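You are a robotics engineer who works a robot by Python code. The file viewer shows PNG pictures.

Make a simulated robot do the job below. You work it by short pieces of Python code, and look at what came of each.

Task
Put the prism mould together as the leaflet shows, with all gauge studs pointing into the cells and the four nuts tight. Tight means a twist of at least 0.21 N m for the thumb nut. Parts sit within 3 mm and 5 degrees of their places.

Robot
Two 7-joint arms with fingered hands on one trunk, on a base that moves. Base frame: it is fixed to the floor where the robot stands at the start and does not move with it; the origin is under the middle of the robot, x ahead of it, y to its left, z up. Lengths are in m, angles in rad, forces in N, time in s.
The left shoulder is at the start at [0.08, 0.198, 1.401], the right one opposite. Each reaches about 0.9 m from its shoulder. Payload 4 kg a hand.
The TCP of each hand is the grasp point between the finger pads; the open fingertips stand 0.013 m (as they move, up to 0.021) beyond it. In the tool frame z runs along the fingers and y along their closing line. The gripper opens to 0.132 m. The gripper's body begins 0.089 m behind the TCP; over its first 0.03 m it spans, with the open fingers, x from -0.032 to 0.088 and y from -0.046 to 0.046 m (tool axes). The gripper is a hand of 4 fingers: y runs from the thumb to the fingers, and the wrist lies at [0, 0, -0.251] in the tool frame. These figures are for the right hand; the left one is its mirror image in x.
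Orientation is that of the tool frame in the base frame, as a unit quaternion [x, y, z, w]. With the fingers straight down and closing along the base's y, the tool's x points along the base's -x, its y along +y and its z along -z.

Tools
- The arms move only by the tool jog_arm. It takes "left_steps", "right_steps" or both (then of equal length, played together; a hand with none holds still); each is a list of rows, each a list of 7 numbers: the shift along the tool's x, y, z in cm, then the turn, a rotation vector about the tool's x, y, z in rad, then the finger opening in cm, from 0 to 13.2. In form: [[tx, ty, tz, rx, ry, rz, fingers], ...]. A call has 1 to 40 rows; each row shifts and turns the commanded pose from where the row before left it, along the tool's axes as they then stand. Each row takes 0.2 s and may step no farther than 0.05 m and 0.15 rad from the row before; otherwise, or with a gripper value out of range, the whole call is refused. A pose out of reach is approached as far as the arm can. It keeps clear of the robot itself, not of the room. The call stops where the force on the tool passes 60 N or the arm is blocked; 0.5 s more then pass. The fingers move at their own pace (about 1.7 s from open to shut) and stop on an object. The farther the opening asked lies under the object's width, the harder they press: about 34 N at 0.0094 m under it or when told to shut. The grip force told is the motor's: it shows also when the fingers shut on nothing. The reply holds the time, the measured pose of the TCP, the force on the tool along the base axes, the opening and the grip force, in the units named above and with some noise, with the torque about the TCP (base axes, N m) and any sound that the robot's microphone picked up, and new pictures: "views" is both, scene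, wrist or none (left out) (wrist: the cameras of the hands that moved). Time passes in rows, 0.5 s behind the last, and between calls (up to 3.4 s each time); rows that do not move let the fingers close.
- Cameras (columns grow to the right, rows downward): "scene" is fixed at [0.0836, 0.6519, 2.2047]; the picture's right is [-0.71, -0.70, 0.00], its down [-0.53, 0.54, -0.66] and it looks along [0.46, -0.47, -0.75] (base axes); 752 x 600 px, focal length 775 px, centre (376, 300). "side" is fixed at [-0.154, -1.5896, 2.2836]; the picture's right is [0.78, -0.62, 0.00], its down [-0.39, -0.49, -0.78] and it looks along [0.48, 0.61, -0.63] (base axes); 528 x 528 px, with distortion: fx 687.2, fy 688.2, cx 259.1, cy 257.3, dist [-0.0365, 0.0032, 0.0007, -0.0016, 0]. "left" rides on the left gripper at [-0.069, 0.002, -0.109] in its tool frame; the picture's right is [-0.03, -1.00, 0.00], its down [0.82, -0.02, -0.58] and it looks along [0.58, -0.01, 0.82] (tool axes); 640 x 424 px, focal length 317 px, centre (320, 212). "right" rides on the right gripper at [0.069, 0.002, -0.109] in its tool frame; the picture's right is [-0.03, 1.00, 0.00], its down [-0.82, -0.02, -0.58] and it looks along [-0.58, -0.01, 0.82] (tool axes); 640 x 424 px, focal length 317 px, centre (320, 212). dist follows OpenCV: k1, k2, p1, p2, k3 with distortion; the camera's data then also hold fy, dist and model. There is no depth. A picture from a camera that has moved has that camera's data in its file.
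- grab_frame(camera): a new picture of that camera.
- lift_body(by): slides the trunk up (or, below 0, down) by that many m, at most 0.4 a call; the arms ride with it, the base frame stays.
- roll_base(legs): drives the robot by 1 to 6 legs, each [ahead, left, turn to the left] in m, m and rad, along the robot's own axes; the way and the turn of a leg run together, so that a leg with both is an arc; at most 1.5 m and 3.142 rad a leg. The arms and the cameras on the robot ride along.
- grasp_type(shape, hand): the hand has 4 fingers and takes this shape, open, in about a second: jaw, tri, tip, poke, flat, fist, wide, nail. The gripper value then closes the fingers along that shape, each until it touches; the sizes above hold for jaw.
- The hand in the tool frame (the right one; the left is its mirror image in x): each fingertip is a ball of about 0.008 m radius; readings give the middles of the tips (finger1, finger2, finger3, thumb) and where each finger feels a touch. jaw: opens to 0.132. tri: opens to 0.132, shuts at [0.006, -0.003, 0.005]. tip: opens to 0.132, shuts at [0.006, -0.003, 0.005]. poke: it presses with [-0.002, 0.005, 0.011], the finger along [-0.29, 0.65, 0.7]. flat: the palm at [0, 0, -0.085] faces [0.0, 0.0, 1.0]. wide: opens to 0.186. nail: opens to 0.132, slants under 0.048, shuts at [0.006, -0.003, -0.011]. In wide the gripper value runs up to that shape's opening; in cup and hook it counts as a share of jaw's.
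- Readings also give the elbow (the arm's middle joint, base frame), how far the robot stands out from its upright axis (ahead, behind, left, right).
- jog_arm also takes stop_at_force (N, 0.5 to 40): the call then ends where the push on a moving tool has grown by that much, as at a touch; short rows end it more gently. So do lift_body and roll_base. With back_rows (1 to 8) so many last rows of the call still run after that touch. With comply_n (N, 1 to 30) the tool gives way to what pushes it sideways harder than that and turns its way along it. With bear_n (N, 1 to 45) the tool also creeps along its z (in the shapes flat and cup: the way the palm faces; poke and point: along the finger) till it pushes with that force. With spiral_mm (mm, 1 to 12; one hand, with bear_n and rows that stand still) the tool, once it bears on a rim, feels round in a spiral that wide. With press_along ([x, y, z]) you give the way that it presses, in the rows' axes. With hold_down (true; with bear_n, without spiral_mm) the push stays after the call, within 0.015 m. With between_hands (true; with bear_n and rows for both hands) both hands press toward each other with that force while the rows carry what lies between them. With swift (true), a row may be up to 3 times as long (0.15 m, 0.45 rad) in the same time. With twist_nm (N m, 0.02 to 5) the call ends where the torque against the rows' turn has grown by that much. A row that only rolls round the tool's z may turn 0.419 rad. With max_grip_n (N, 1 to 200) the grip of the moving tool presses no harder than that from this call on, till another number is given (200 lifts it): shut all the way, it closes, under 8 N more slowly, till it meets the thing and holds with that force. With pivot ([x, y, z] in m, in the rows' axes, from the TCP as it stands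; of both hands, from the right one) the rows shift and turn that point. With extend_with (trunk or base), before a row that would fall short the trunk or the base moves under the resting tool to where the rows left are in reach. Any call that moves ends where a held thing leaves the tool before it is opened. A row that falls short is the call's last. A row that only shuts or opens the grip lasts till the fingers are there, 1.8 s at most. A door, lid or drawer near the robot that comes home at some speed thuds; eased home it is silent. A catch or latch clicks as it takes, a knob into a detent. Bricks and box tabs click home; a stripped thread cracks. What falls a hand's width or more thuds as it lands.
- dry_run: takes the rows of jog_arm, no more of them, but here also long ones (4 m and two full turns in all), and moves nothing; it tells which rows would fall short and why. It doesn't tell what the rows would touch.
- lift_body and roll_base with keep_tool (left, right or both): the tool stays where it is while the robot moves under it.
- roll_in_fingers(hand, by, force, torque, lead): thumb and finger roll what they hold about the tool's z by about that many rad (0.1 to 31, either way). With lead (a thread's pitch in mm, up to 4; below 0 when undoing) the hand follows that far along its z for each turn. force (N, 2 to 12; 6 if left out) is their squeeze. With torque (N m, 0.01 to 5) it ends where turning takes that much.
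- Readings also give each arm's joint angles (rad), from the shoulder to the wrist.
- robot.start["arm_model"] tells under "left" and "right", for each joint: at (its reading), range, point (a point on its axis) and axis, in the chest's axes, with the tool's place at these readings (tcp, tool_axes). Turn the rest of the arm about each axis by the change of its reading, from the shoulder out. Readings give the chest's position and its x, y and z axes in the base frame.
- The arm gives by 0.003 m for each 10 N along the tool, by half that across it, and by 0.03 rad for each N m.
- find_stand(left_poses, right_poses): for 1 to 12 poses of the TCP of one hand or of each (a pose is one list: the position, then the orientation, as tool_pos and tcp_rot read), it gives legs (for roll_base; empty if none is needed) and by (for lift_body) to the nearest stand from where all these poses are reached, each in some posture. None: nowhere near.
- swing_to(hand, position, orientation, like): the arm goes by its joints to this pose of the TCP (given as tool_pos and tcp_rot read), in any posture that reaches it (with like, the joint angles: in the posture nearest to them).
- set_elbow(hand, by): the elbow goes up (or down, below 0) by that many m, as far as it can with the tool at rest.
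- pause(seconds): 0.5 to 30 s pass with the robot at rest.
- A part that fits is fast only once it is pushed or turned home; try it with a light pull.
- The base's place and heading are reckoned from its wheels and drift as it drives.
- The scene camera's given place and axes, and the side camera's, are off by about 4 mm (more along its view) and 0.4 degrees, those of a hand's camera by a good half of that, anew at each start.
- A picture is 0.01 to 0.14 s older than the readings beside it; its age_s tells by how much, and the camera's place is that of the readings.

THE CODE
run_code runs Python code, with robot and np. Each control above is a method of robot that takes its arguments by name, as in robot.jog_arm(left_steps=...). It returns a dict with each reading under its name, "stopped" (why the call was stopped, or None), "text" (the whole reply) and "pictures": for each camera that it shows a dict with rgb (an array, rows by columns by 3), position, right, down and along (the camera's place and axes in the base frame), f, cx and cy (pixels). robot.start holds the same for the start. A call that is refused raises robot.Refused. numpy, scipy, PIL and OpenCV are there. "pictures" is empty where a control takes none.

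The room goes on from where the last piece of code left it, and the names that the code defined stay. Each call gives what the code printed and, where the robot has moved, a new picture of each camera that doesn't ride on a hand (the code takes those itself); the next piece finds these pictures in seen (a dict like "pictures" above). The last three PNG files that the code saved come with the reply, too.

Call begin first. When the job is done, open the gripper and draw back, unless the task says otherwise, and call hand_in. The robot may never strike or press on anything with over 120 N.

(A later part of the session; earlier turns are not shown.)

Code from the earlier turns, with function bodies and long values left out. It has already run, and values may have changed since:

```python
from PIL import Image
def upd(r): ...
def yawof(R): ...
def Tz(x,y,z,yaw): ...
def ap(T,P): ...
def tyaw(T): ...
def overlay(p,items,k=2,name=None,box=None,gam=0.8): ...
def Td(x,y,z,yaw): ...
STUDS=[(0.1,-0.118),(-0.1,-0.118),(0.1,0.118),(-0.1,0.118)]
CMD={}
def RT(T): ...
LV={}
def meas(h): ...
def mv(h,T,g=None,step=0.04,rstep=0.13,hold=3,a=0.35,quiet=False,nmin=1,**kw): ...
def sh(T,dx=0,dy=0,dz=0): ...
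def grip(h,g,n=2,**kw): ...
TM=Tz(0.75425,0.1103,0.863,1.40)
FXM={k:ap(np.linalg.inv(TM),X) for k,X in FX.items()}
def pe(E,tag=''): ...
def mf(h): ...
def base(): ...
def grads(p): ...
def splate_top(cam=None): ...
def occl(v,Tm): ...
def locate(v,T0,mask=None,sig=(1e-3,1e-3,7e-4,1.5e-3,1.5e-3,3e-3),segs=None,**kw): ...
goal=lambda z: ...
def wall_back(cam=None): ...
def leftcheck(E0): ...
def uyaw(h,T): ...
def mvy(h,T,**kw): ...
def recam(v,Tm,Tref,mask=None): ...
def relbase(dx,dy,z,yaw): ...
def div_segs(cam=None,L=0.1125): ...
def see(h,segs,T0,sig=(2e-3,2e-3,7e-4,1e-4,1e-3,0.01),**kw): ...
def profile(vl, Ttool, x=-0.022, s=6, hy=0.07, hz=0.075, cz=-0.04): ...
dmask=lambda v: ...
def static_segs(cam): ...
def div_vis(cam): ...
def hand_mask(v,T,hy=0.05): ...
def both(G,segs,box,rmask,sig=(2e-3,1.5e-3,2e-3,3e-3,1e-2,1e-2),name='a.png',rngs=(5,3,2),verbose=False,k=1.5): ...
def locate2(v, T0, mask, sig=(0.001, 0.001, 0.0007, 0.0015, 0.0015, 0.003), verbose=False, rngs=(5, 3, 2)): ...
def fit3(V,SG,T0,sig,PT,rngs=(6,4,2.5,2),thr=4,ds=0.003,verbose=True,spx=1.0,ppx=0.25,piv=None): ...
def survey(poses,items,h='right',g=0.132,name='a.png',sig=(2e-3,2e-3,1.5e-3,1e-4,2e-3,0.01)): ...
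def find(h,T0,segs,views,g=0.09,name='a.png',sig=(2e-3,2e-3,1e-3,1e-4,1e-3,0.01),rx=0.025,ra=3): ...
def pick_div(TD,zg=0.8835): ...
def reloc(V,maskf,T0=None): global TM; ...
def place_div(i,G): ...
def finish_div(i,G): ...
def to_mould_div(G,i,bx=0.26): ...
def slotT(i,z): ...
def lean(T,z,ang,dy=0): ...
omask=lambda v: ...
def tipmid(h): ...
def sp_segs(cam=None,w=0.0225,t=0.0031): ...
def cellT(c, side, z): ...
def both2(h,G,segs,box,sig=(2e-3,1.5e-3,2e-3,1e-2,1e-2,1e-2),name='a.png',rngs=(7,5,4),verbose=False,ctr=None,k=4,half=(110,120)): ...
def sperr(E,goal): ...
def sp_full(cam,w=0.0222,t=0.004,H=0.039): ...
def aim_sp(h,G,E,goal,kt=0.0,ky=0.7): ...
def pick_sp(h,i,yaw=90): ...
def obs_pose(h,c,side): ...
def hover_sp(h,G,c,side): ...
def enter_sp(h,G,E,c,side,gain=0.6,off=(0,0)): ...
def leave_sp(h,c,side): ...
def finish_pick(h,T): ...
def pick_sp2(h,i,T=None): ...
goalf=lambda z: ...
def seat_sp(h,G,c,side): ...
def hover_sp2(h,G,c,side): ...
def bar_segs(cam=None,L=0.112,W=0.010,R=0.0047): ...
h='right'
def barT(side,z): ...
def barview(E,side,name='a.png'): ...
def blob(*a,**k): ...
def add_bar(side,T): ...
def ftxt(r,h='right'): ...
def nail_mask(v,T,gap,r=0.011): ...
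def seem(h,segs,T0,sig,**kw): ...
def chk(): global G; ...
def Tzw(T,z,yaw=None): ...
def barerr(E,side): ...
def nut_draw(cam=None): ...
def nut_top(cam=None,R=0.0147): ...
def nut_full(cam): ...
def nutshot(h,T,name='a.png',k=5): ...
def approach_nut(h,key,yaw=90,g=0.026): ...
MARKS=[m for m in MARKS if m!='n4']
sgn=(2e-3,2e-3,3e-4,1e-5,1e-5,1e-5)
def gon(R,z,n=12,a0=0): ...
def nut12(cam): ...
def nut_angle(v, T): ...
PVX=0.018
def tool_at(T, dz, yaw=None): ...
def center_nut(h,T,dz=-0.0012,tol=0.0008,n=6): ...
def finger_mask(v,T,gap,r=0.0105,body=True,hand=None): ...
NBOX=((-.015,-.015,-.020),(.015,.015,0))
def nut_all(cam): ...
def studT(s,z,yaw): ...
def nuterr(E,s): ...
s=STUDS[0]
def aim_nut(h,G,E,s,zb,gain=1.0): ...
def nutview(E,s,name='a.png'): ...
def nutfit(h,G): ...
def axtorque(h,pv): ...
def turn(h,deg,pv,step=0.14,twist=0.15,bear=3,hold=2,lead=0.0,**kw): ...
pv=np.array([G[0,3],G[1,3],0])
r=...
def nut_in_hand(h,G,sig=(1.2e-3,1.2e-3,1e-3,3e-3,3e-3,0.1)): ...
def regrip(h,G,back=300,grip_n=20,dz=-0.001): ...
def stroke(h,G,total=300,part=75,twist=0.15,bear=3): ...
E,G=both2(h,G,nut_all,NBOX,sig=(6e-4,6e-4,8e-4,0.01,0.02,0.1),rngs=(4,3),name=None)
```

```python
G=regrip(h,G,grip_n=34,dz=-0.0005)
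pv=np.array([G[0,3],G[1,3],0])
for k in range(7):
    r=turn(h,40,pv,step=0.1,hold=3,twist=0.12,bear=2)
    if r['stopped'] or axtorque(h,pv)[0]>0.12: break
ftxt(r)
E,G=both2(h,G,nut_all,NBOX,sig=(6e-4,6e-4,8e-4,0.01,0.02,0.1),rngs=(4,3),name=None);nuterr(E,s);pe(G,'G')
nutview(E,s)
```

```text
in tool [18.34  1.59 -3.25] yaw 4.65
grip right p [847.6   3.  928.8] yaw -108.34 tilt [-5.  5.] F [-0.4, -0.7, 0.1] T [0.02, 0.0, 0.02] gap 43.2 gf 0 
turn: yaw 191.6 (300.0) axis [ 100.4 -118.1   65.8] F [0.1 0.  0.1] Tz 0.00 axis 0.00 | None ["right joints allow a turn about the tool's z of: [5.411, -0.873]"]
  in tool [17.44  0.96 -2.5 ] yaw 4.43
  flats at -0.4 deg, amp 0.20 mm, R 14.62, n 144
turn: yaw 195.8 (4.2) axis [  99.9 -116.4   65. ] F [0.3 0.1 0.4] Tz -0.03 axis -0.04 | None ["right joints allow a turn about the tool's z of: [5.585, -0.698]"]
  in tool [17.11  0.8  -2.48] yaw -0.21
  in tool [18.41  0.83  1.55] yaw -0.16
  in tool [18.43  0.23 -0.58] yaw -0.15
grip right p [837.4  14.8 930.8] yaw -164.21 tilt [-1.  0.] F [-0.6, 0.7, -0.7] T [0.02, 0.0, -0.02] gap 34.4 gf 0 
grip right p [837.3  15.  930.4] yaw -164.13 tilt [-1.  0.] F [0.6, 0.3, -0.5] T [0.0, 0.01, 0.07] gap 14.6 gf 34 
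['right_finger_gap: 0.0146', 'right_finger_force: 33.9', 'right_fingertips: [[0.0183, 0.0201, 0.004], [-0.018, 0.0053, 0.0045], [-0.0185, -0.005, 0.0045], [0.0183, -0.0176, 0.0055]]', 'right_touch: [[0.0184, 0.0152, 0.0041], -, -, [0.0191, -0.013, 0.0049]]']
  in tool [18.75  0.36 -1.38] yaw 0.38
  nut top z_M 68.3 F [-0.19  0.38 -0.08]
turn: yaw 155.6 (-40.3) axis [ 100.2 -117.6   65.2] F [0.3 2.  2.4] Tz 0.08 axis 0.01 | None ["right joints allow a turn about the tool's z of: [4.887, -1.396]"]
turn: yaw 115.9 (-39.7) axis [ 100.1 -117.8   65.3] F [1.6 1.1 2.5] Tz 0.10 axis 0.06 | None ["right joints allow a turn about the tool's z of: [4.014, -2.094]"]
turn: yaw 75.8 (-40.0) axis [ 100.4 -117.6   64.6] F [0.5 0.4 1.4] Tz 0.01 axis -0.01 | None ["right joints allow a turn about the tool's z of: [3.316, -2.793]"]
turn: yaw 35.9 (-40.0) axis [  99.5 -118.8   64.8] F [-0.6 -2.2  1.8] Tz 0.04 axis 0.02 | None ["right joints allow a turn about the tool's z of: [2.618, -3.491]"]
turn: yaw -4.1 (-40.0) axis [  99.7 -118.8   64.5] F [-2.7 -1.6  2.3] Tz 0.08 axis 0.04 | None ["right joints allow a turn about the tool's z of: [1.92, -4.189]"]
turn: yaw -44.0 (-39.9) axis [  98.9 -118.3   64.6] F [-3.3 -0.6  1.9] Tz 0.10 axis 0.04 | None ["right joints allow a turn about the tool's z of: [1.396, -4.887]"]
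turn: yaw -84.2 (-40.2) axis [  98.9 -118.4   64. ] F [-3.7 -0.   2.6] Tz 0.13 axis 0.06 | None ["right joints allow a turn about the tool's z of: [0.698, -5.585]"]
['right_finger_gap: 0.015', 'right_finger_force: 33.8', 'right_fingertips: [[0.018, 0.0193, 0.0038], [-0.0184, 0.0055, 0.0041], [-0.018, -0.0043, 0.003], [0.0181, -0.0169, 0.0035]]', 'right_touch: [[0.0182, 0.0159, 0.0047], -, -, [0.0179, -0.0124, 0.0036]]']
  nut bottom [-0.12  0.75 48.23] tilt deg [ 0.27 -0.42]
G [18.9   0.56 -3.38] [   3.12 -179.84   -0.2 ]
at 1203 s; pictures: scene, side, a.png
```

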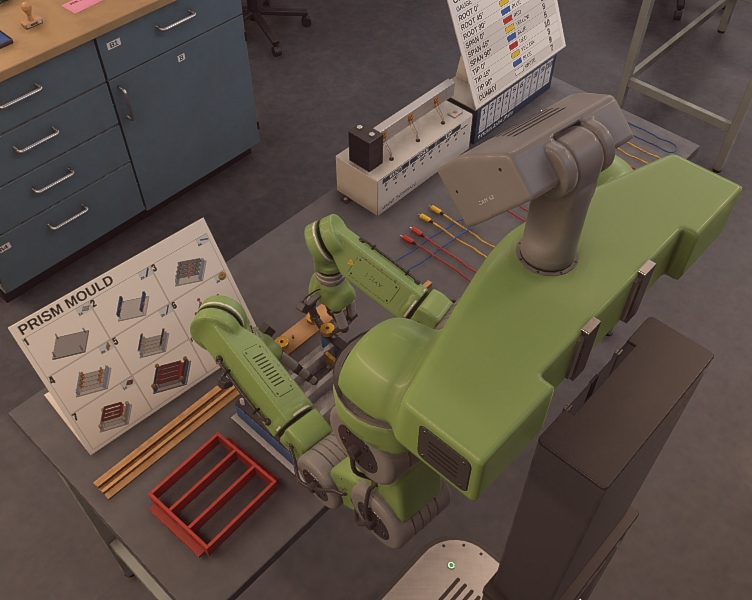

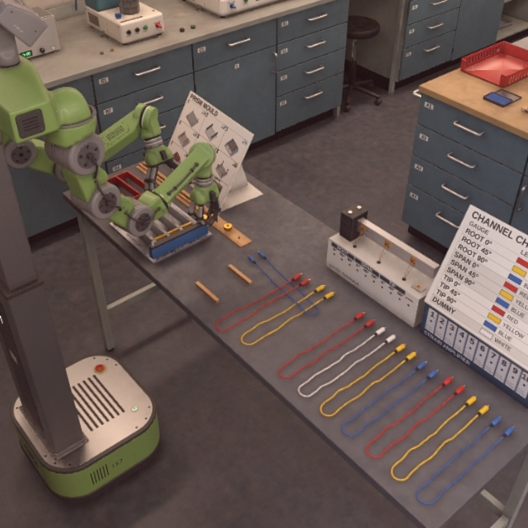

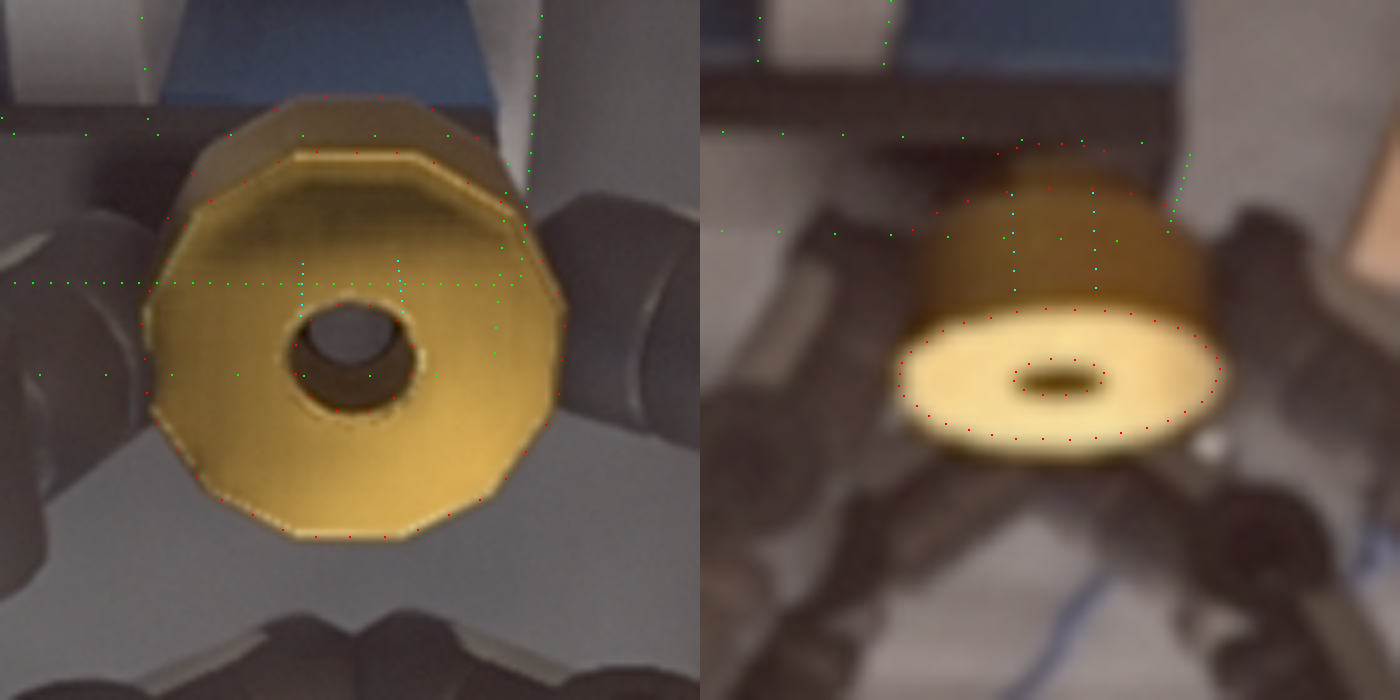

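```python
G=regrip(h,G,back=270,grip_n=34,dz=0.0)
pv=np.array([G[0,3],G[1,3],0])
for k in range(7):
    r=turn(h,40,pv,step=0.1,hold=3,twist=0.12,bear=None,lead=0.00125)
    if r['stopped'] or axtorque(h,pv)[0]>0.12: break
ftxt(r)
E,G=both2(h,G,nut_all,NBOX,sig=(6e-4,6e-4,8e-4,0.01,0.02,0.1),rngs=(4,3),name=None);nuterr(E,s);pe(G,'G')
nutview(E,s)
```

```text
in tool [19.03  0.48 -3.67] yaw -2.79
grip right p [855.8   0.1 927.6] yaw -84.23 tilt [-2.  3.] F [-0.3, -0.8, -0.5] T [-0.01, 0.01, -0.01] gap 44.4 gf 0 
turn: yaw 186.1 (270.3) axis [  99.7 -119.6   67.4] F [ 0.1 -0.2 -0.1] Tz 0.00 axis -0.01 | None ["right joints allow a turn about the tool's z of: [5.411, -0.873]"]
  in tool [18.51 -0.65  0.23] yaw -2.96
  flats at 0.2 deg, amp 0.20 mm, R 14.62, n 144
  in tool [17.98  0.27 -0.47] yaw -2.58
grip right p [837.8  17.7 930.2] yaw -174.07 tilt [-6.  1.] F [0.9, -0.1, -0.4] T [-0.01, -0.01, -0.03] gap 34.8 gf 0 
grip right p [837.7  17.6 929.8] yaw -174.01 tilt [-6.  1.] F [1.1, 0.5, 0.3] T [0.04, 0.01, 0.03] gap 14.7 gf 34 
['right_finger_gap: 0.0147', 'right_finger_force: 34.4', 'right_fingertips: [[0.0192, 0.0185, 0.005], [-0.0179, 0.0058, 0.0048], [-0.0181, -0.0037, 0.0055], [0.0183, -0.0185, 0.0034]]', 'right_touch: [[0.0186, 0.0142, 0.0045], -, -, [0.0191, -0.0136, 0.0043]]']
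  in tool [18.22 -0.   -1.25] yaw -3.11
  nut top z_M 68.0 F [ 0.06 -0.01 -0.01]
turn: yaw 145.8 (-40.2) axis [ 100.4 -117.6   65.5] F [ 0.9 -2.  -0.1] Tz 0.01 axis 0.03 | None ["right joints allow a turn about the tool's z of: [4.712, -1.571]"]
turn: yaw 106.0 (-39.8) axis [  99.  -117.    65.5] F [ 1.5 -3.3  0.2] Tz 0.03 axis 0.02 | None ["right joints allow a turn about the tool's z of: [3.84, -2.269]"]
turn: yaw 65.9 (-40.1) axis [ 100.2 -118.    65.6] F [-1.2 -4.1  1.9] Tz 0.05 axis 0.05 | None ["right joints allow a turn about the tool's z of: [3.142, -2.967]"]
turn: yaw 26.1 (-39.8) axis [  99.5 -117.6   65.7] F [-0.2 -4.  -0.3] Tz 0.06 axis -0.00 | None ["right joints allow a turn about the tool's z of: [2.443, -3.665]"]
turn: yaw -13.8 (-39.9) axis [  99.3 -118.    65.6] F [ 0.  -3.1  0.2] Tz 0.08 axis 0.01 | None ["right joints allow a turn about the tool's z of: [1.745, -4.363]"]
turn: yaw -53.8 (-39.9) axis [  99.5 -118.6   65.3] F [-1.9 -2.8 -0.1] Tz 0.08 axis 0.02 | None ["right joints allow a turn about the tool's z of: [1.222, -5.061]"]
turn: yaw -93.9 (-40.2) axis [  99.6 -118.1   64.5] F [-2.3 -3.9 -0. ] Tz 0.12 axis 0.08 | None ["right joints allow a turn about the tool's z of: [0.524, -5.76]"]
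['right_finger_gap: 0.015', 'right_finger_force: 33.9', 'right_fingertips: [[0.0188, 0.0182, 0.0047], [-0.0182, 0.0042, 0.0039], [-0.0181, -0.0037, 0.0055], [0.0178, -0.0181, 0.0039]]', 'right_touch: [[0.0186, 0.0141, 0.0058], -, -, [0.0177, -0.0144, 0.0043]]']
  nut bottom [-0.32  0.8  47.86] tilt deg [0.34 0.2 ]
G [18.01 -0.02 -1.79] [ -5.91 179.73   0.18]
at 1232 s; pictures: scene, side, a.png
```

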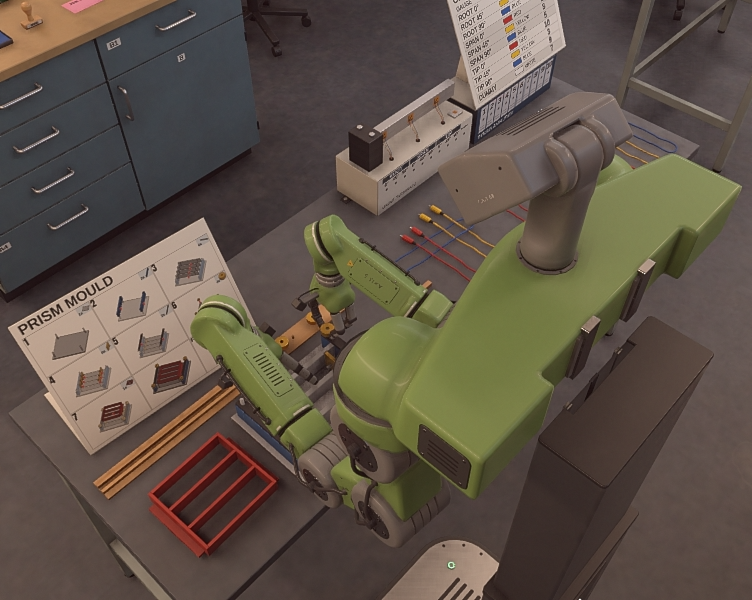

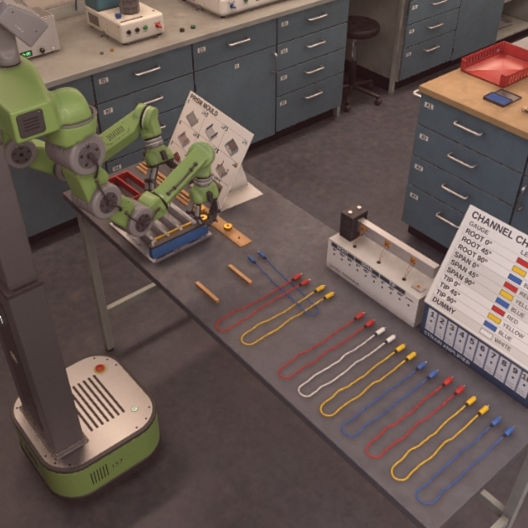

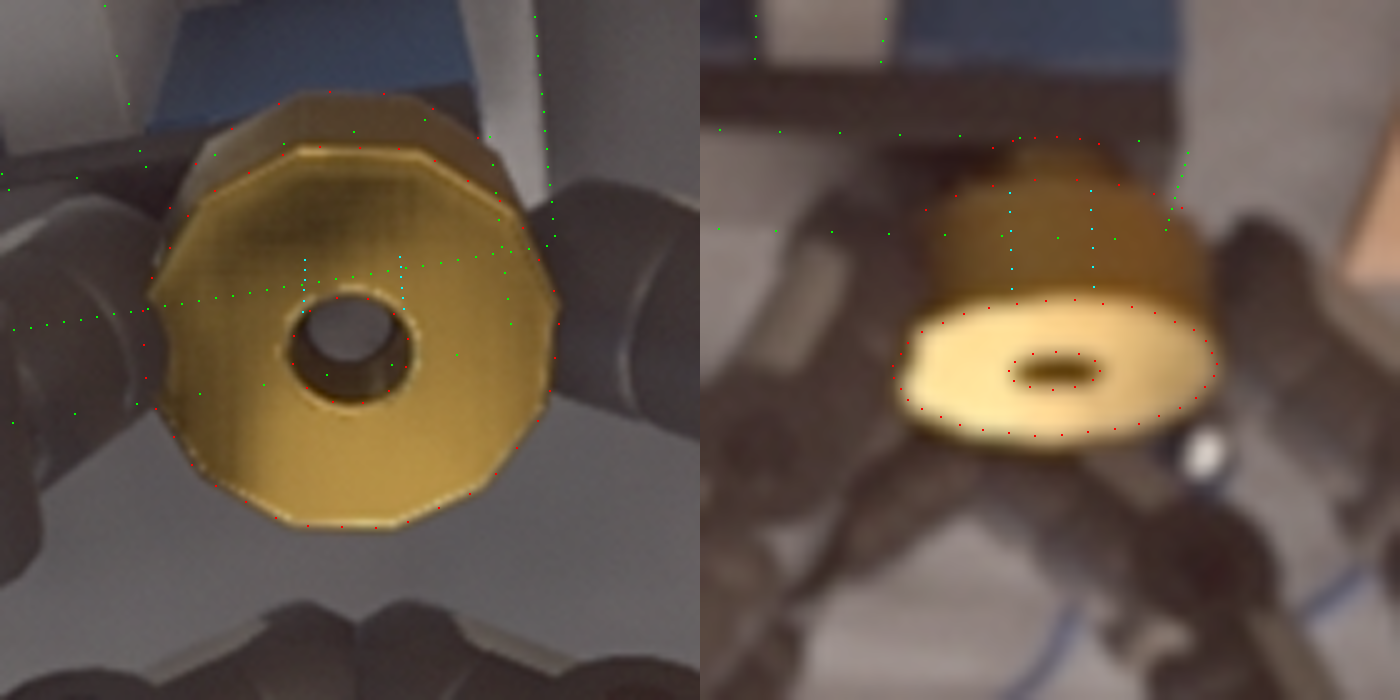

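```python
G=regrip(h,G,back=270,grip_n=34,dz=0.0003)
pv=np.array([G[0,3],G[1,3],0])
for k in range(7):
    r=turn(h,40,pv,step=0.1,hold=3,twist=0.12,bear=None,lead=0.00125)
    if r['stopped'] or axtorque(h,pv)[0]>0.12: break
ftxt(r)
E,G=both2(h,G,nut_all,NBOX,sig=(6e-4,6e-4,8e-4,0.01,0.02,0.1),rngs=(4,3),name=None);nuterr(E,s);pe(G,'G')
nutview(E,s)
```

```text
in tool [18.07  0.01 -1.91] yaw -3.87
grip right p [854.4   1.9 928. ] yaw -93.84 tilt [-5.  2.] F [-0.1, -0.7, 0.5] T [0.04, 0.0, -0.02] gap 45.0 gf 0 
turn: yaw 176.1 (269.9) axis [  98.3 -116.2   69.6] F [0.1 0.2 0.4] Tz -0.04 axis -0.03 | None ["right joints allow a turn about the tool's z of: [5.236, -1.047]"]
  in tool [19.44  1.73  2.82] yaw -3.41
  flats at 1.0 deg, amp 0.18 mm, R 14.74, n 144
  in tool [18.13 -1.04 -0.61] yaw -2.15
grip right p [837.  20. 930.] yaw 175.84 tilt [-2. -2.] F [-0.2, 0.3, -0.3] T [0.01, 0.03, 0.03] gap 34.1 gf 0 
grip right p [837.3  20.  930.1] yaw 175.86 tilt [-2. -2.] F [0.0, 0.4, 0.0] T [0.01, 0.03, 0.07] gap 16.5 gf 34 
['right_finger_gap: 0.0165', 'right_finger_force: 33.8', 'right_fingertips: [[0.0182, 0.0178, 0.0027], [-0.0177, 0.0051, 0.004], [-0.0183, -0.0053, 0.0041], [0.0177, -0.0204, 0.0052]]', 'right_touch: [[0.0178, 0.0133, 0.0044], -, -, [0.0188, -0.0149, 0.0053]]']
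  in tool [17.79 -1.14 -0.64] yaw -3.22
  nut top z_M 66.6 F [0.13 0.16 0.15]
turn: yaw 136.2 (-39.6) axis [ 100.7 -117.    65.1] F [-2.   0.8  1.2] Tz 0.07 axis 0.07 | None ["right joints allow a turn about the tool's z of: [4.538, -1.745]"]
turn: yaw 96.4 (-39.8) axis [ 101.2 -118.6   65.6] F [-1.8 -2.5  0.1] Tz 0.16 axis 0.20 | None ["right joints allow a turn about the tool's z of: [3.665, -2.443]"]
['right_finger_gap: 0.0168', 'right_finger_force: 34.0', 'right_fingertips: [[0.0182, 0.0178, 0.0027], [-0.0176, 0.0034, 0.0031], [-0.0184, -0.0034, 0.0028], [0.018, -0.0184, 0.0043]]', 'right_touch: [[0.0182, 0.0141, 0.004], -, -, [0.0178, -0.0143, 0.0038]]']
  nut bottom [ 0.1  -0.67 47.19] tilt deg [0.23 0.63]
G [17.7  -0.38 -0.77] [   2.6  -179.34   -0.18]
at 1251 s; pictures: scene, side, a.png
```

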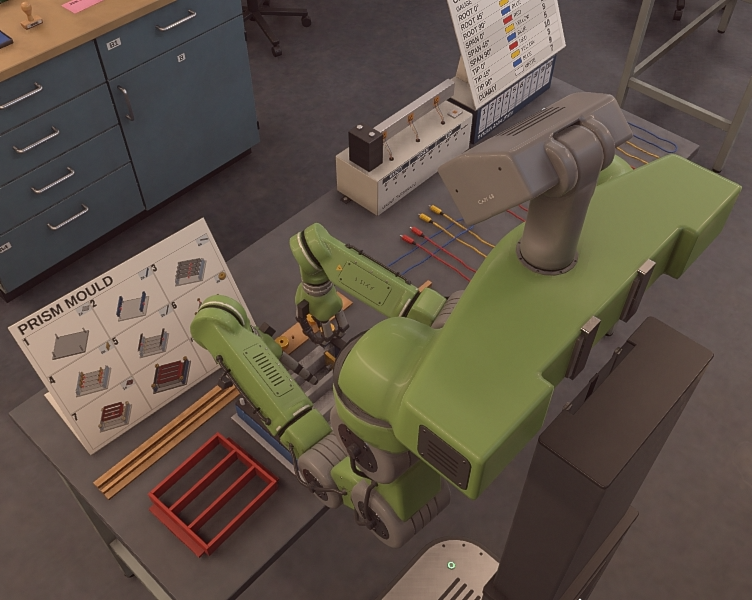

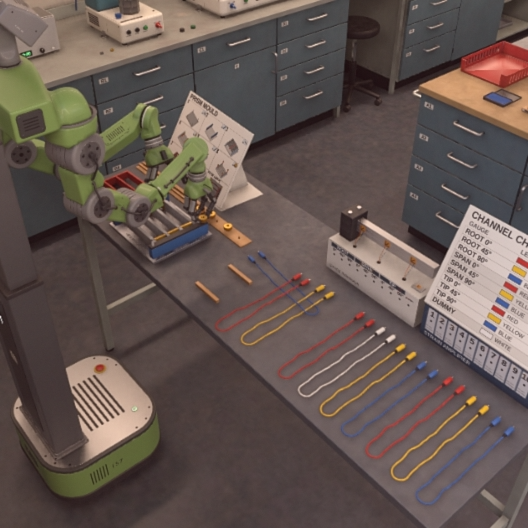

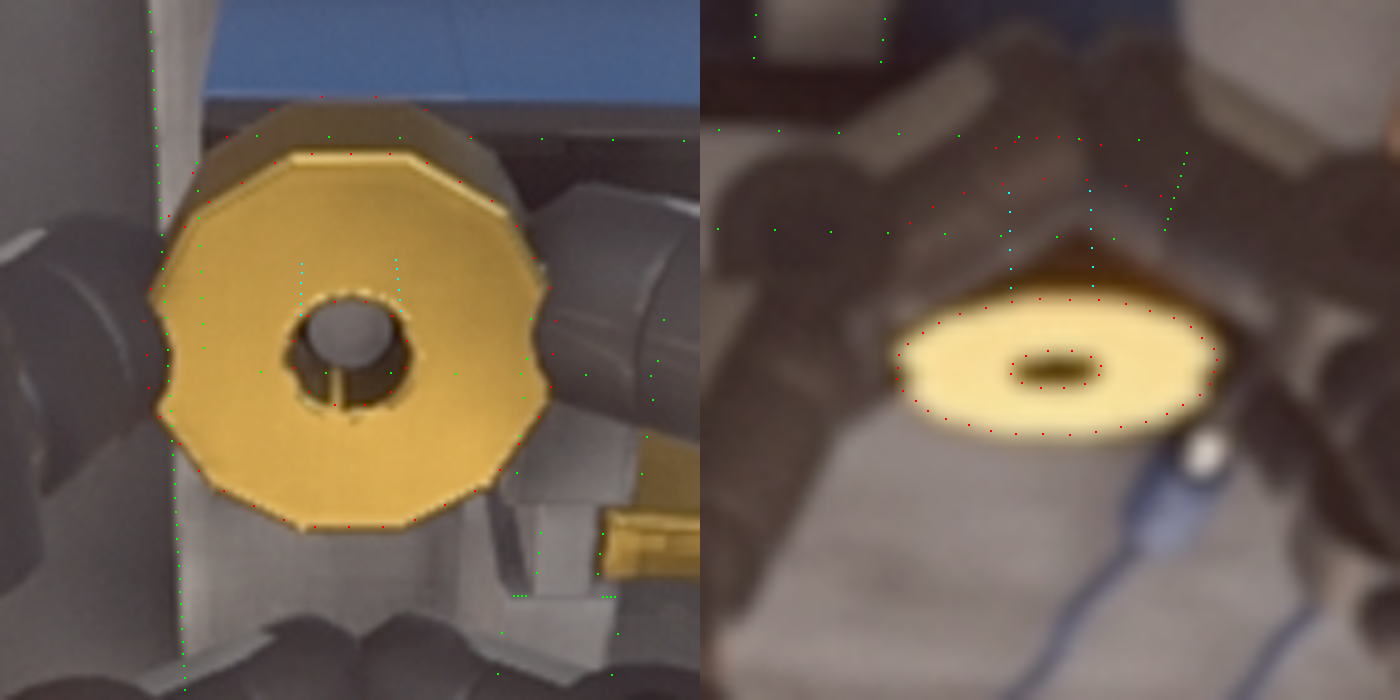

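```python
def twist(h,pv,n=4):
    ts=[];M=meas(h);d=M[:3,3]-ap(M,pv)
    for i in range(n):
        r=upd(robot.pause(seconds=0.5));ts.append((np.array(r[h+'_wrist_torque'])+np.cross(d,mf(h)))[2])
    return float(np.mean(ts)),np.round(ts,2)
def tighten(h,G,target=0.34,d=5,nmax=14):
    pv=np.array([G[0,3],G[1,3],0]);T0=None
    for k in range(nmax):
        t,ts=twist(h,pv);T,G=nut_in_hand(h,G);T0=T if T0 is None else T0
        print('twist %.3f'%t,ts,'nut turned %.1f'%(-((tyaw(T)-tyaw(T0)+180)%360-180)))
        if t>target or uyaw(h,CMD[h])<-112: break
        r=turn(h,d,pv,step=0.03,hold=2,twist=None,bear=None)
    return G,t
G,t=tighten(h,G)
```

```text
in tool [17.58 -0.25 -0.47] yaw -1.46
twist 0.176 [0.18 0.17 0.17 0.18] nut turned -0.0
turn: yaw 91.2 (-5.2) axis [  99.9 -117.5   65.2] F [-0.9 -2.6  0.5] Tz 0.21 axis 0.24 | None ["right joints allow a turn about the tool's z of: [3.665, -2.618]"]
  in tool [17.46 -0.39 -0.37] yaw -0.38
twist 0.257 [0.25 0.25 0.25 0.28] nut turned 4.1
turn: yaw 86.3 (-4.9) axis [ 100.1 -118.7   66. ] F [-2.5 -3.   0. ] Tz 0.28 axis 0.32 | None ["right joints allow a turn about the tool's z of: [3.491, -2.618]"]
  in tool [17.46 -0.54 -0.25] yaw 0.98
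twist 0.280 [0.27 0.29 0.27 0.3 ] nut turned 7.6
turn: yaw 81.6 (-4.7) axis [ 100.1 -117.8   66.7] F [-0.5 -2.4  0.1] Tz 0.26 axis 0.27 | None ["right joints allow a turn about the tool's z of: [3.491, -2.793]"]
  in tool [17.44 -0.75 -0.13] yaw 0.74
twist 0.276 [0.3  0.32 0.27 0.22] nut turned 12.5
turn: yaw 76.5 (-5.1) axis [ 100.2 -117.2   65.4] F [-4.6 -1.8  0.2] Tz 0.25 axis 0.31 | None ["right joints allow a turn about the tool's z of: [3.316, -2.793]"]
  in tool [17.58 -0.58 -0.23] yaw 1.14
twist 0.331 [0.35 0.31 0.3  0.35] nut turned 17.3
turn: yaw 71.6 (-5.0) axis [  98.4 -118.8   65.8] F [-4.9 -0.8  1. ] Tz 0.19 axis 0.26 | None ["right joints allow a turn about the tool's z of: [3.316, -2.967]"]
  in tool [17.54 -0.44 -0.41] yaw 0.75
twist 0.208 [0.26 0.2  0.19 0.18] nut turned 22.6
turn: yaw 66.5 (-4.8) axis [  99.4 -118.    65.8] F [-4.5 -1.1  0.2] Tz 0.21 axis 0.29 | None ["right joints allow a turn about the tool's z of: [3.142, -2.967]"]
  in tool [17.63 -0.54 -0.39] yaw 1.03
twist 0.229 [0.25 0.22 0.23 0.21] nut turned 27.3
turn: yaw 61.3 (-5.0) axis [  99.4 -118.    65.7] F [-5.2 -1.4  0. ] Tz 0.28 axis 0.36 | None ["right joints allow a turn about the tool's z of: [3.142, -3.142]"]
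  in tool [17.72 -0.67 -0.5 ] yaw 2.07
twist 0.260 [0.27 0.27 0.26 0.25] nut turned 31.5
turn: yaw 56.6 (-4.6) axis [  98.9 -117.1   66.2] F [-4.7 -1.1  0. ] Tz 0.24 axis 0.29 | None ["right joints allow a turn about the tool's z of: [2.967, -3.142]"]
  in tool [17.84 -0.75 -0.56] yaw 1.95
twist 0.278 [0.29 0.31 0.24 0.27] nut turned 36.3
turn: yaw 51.7 (-4.7) axis [  99.  -117.2   66.4] F [-5.4 -1.  -0.1] Tz 0.31 axis 0.37 | None ["right joints allow a turn about the tool's z of: [2.967, -3.316]"]
  in tool [17.94 -0.75 -0.77] yaw 2.69
twist 0.376 [0.38 0.38 0.36 0.38] nut turned 40.5
at 1286 s; pictures: scene, side
```

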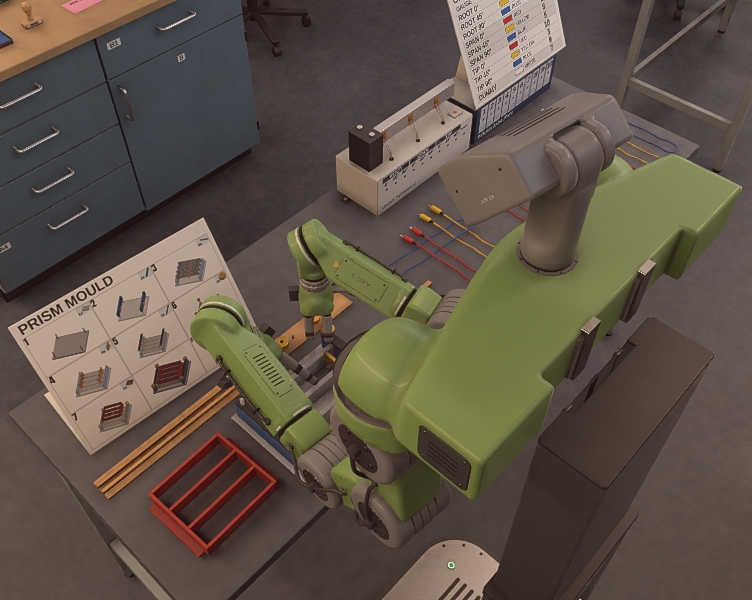

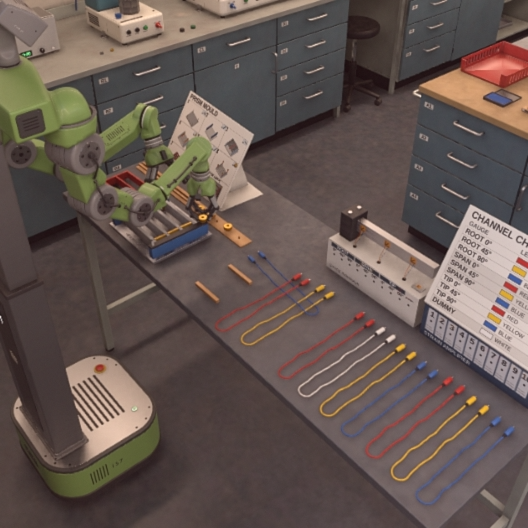

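```python
_upd0=upd
LOG=[]
def upd(r):
    r2=_upd0(r)
    ex=[l for l in r['text'].split('\n') if l.strip() and not any(l.startswith(s) for s in ('t:','left_','right_','trunk travel','robot x','stands out','chest ','left joints allow','right joints allow'))]
    ex=[l for l in ex if not l.startswith('stopped in row') and 'picture' not in l]
    if ex: LOG.append((r.get('t'),ex));print('  !!',ex)
    return r2
NUTS={}
def release_nut(h,G,s):
    meas(h);T,G=nut_in_hand(h,G)
    grip(h,0.044,n=4)
    mv(h,sh(CMD[h],dz=0.025),step=0.006,a=0,quiet=True)
    T=Tz(*T[:3,3],tyaw(T));T,E=seem(h,nut12,T,(1.5e-3,1.5e-3,8e-4,1e-5,1e-5,0.05),rngs=(6,4,3));a=nut_angle(LV[h],T);T=T@Tz(0,0,0,a)
    NUTS[s]=np.linalg.inv(TM)@T;pe(NUTS[s],'nut');im=nutshot(h,T,None)
    mv(h,sh(CMD[h],dz=0.035),step=0.015,quiet=True,hold=0)
    return im
im=release_nut(h,G,s)
def look_nut(h,key,yaw):
    T=TM@Tz(*FXM[key],yaw)
    mvy(h,tool_at(T,0.055),g=0.044,quiet=True);T,E=seem(h,nut_full,T,sgn,rngs=(7,5,3))
    r=mv(h,tool_at(T,0.025),step=0.01,quiet=True,stop_at_force=4);assert not r['stopped'];T,E=seem(h,nut_full,T,sgn,rngs=(7,5,3))
    a=nut_angle(LV[h],T);return T@Tz(0,0,0,a)
MARKS=[m for m in MARKS if m!='n3']
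mv(h,TM@Td(0.18,-0.14,0.125,80),quiet=True,hold=0)
T=look_nut(h,'n3',90);pe(np.linalg.inv(TM)@T,'n3')
Image.fromarray(im).save('b.png');overlay(LV[h],[(T,nut12)],k=2,name='a.png')
```

```text
in tool [17.99 -0.78 -0.85] yaw 2.18
grip right p [865.9  34.6 929.9] yaw 51.69 tilt [-1.  0.] F [0.4, -0.3, 0.3] T [0.0, -0.02, 0.01] gap 44.4 gf 0 
  in tool [18.9  -1.12 24.5 ] yaw 3.48
  flats at 0.0 deg, amp 0.20 mm, R 14.65, n 144
nut [  99.4  -117.16   67.62] [-0.03 -0.01 50.7 ]
  in tool [20.34  2.33 54.74] yaw 0.13
  in tool [18.59 -0.15 24.25] yaw 0.23
  flats at -14.7 deg, amp 0.18 mm, R 14.40, n 144
n3 [ 179.3  -149.21   10.86] [ 0.   -0.   75.26]
at 1296 s; pictures: scene, side, b.png, a.png
```

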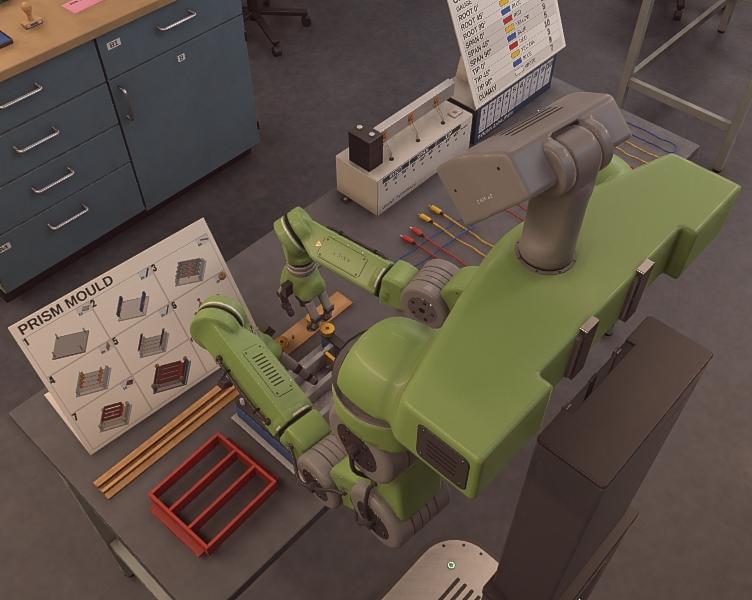

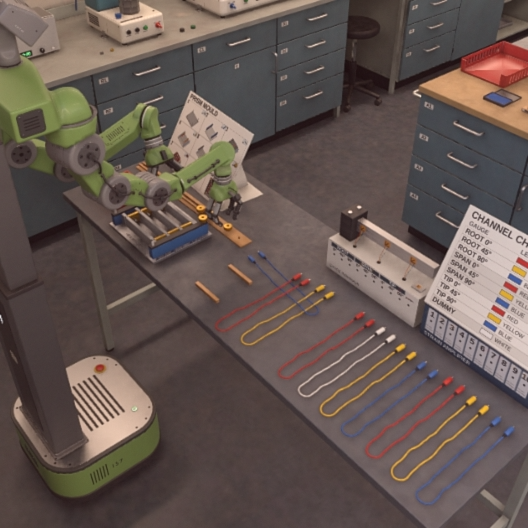

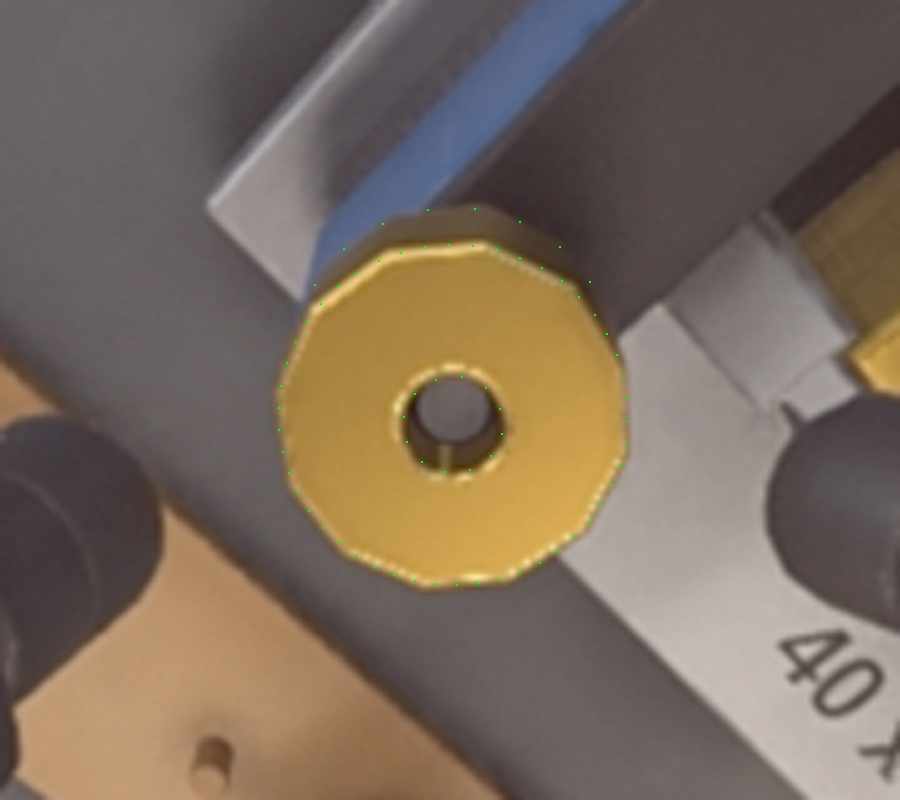

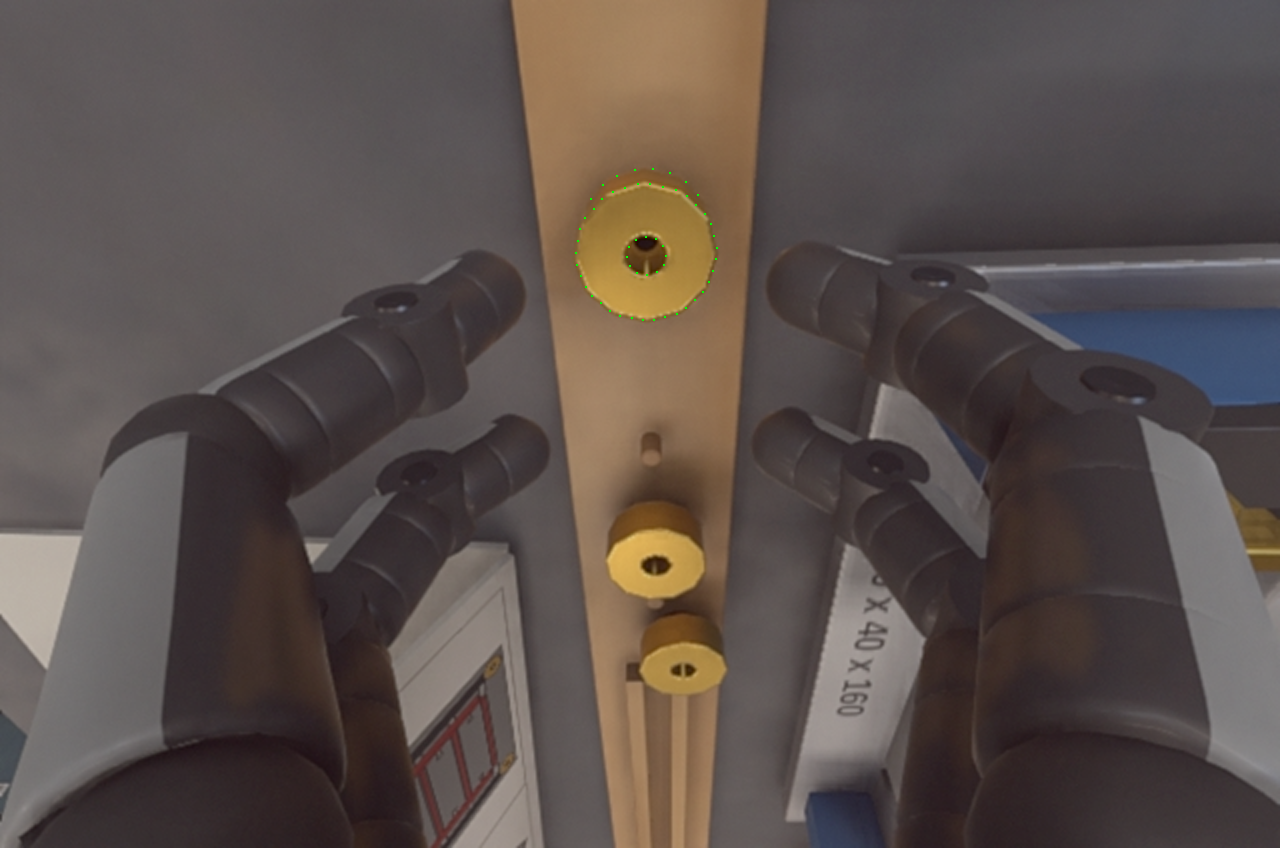

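```python
def pick_nut(h,T,yaw):
    # yaw: wanted yaw in the mould frame, snapped to the nut's flats
    y0=tyaw(np.linalg.inv(TM)@T);k=np.round((yaw-y0)/30);T=T@Tz(0,0,0,30*k);print('yaw',y0+30*k)
    mv(h,tool_at(T,0.075,yawof(RT(CMD[h]))),step=0.02,quiet=True,hold=0)
    mvy(h,tool_at(T,0.075),quiet=True,hold=0)
    r=mv(h,tool_at(T,0.02),step=0.008,quiet=True,stop_at_force=4);assert not r['stopped'];T,E=seem(h,nut12,T,sgn,rngs=(7,5,3))
    T,E=center_nut(h,T);assert abs(E[0,3]-PVX)<0.0015
    a=nutshot(h,T,None)
    grip(h,0.034,n=2);r=grip(h,0.0,n=7,max_grip_n=20);ftxt(r,h)
    T,G=seem(h,nut12,T,(1.5e-3,1.5e-3,5e-4,0.01,0.01,0.05),rngs=(6,4,3))
    r=mv(h,sh(CMD[h],dz=0.016),step=0.003,hold=3,stop_at_force=5,a=0,quiet=True);assert not r['stopped']
    r=mv(h,sh(CMD[h],dz=0.02),step=0.008,hold=3,a=0,quiet=True);ftxt(r,h);print(mf(h))
    T,G=seem(h,nut12,LV[h]['T']@G,(1.5e-3,1.5e-3,1e-3,0.03,0.05,0.05),rngs=(6,4,3));print(G[:3,:3].round(3))
    Image.fromarray(np.hstack([a,nutshot(h,T,None)])).save('a.png')
    return G
G=pick_nut(h,T,15)
mv(h,sh(CMD[h],dz=0.07),step=0.015,quiet=True,hold=2)
def reach_turn(h,s,z=0.066):
    C=CMD[h];Ts=[tool_at(TM@studT(s,0.115,y),0) for y in (90,185)]+[tool_at(TM@studT(s,z,y),0) for y in (185,110,35,-40,-115)]
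    rows=[]
    for T_ in Ts:
        D=np.linalg.inv(C)@T_;rows.append([*(D[:3,3]*100),*RT(D).as_rotvec(),0.0]);C=T_
    return robot.dry_run(**{h+'_steps':[[float(x) for x in r] for r in rows]})['text']
print(reach_turn(h,STUDS[1]))
```

```text
yaw 15.25616236184085
  in tool [18.5   0.26 19.9 ] yaw 0.19
  in tool [17.81  0.13 -1.83] yaw 0.22
grip right p [954.4  -0.5 872.3] yaw 19.03 tilt [2. 1.] F [0.1, -0.5, -0.2] T [0.0, 0.01, -0.01] gap 32.8 gf 0 
grip right p [953.8  -1.4 872.4] yaw 19.03 tilt [2. 2.] F [-0.1, 0.0, -0.3] T [-0.02, 0.0, 0.02] gap 15.8 gf 20 
['right_finger_gap: 0.0158', 'right_finger_force: 20.3', 'right_fingertips: [[0.0175, 0.0183, 0.0044], [-0.0177, 0.005, 0.0047], [-0.0181, -0.0054, 0.005], [0.0178, -0.0192, 0.0033]]', 'right_touch: [[0.0184, 0.0124, 0.0052], -, -, [0.0195, -0.0143, 0.0038]]']
  in tool [17.98 -0.91 -2.67] yaw -2.01
['right_finger_gap: 0.0158', 'right_finger_force: 20.5', 'right_fingertips: [[0.0175, 0.0183, 0.0044], [-0.0177, 0.005, 0.0047], [-0.0181, -0.0054, 0.005], [0.0178, -0.0192, 0.0033]]', 'right_touch: [[0.0171, 0.0135, 0.0046], -, -, [0.0189, -0.0151, 0.004]]']
[ 0.38 -0.14 -0.7 ]
  in tool [18.09 -0.92 -2.82] yaw -2.72
[[-0.999 -0.047  0.001]
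 [-0.047  0.999 -0.009]
 [-0.001 -0.009 -1.   ]]
every row is in reach
right fingertips at the last pose, as now bent (base frame): [[0.673, -0.002, 0.925], [0.648, -0.031, 0.925], [0.639, -0.027, 0.925], [0.638, 0.012, 0.926]]
at 1313 s; pictures: scene, side, a.png
```

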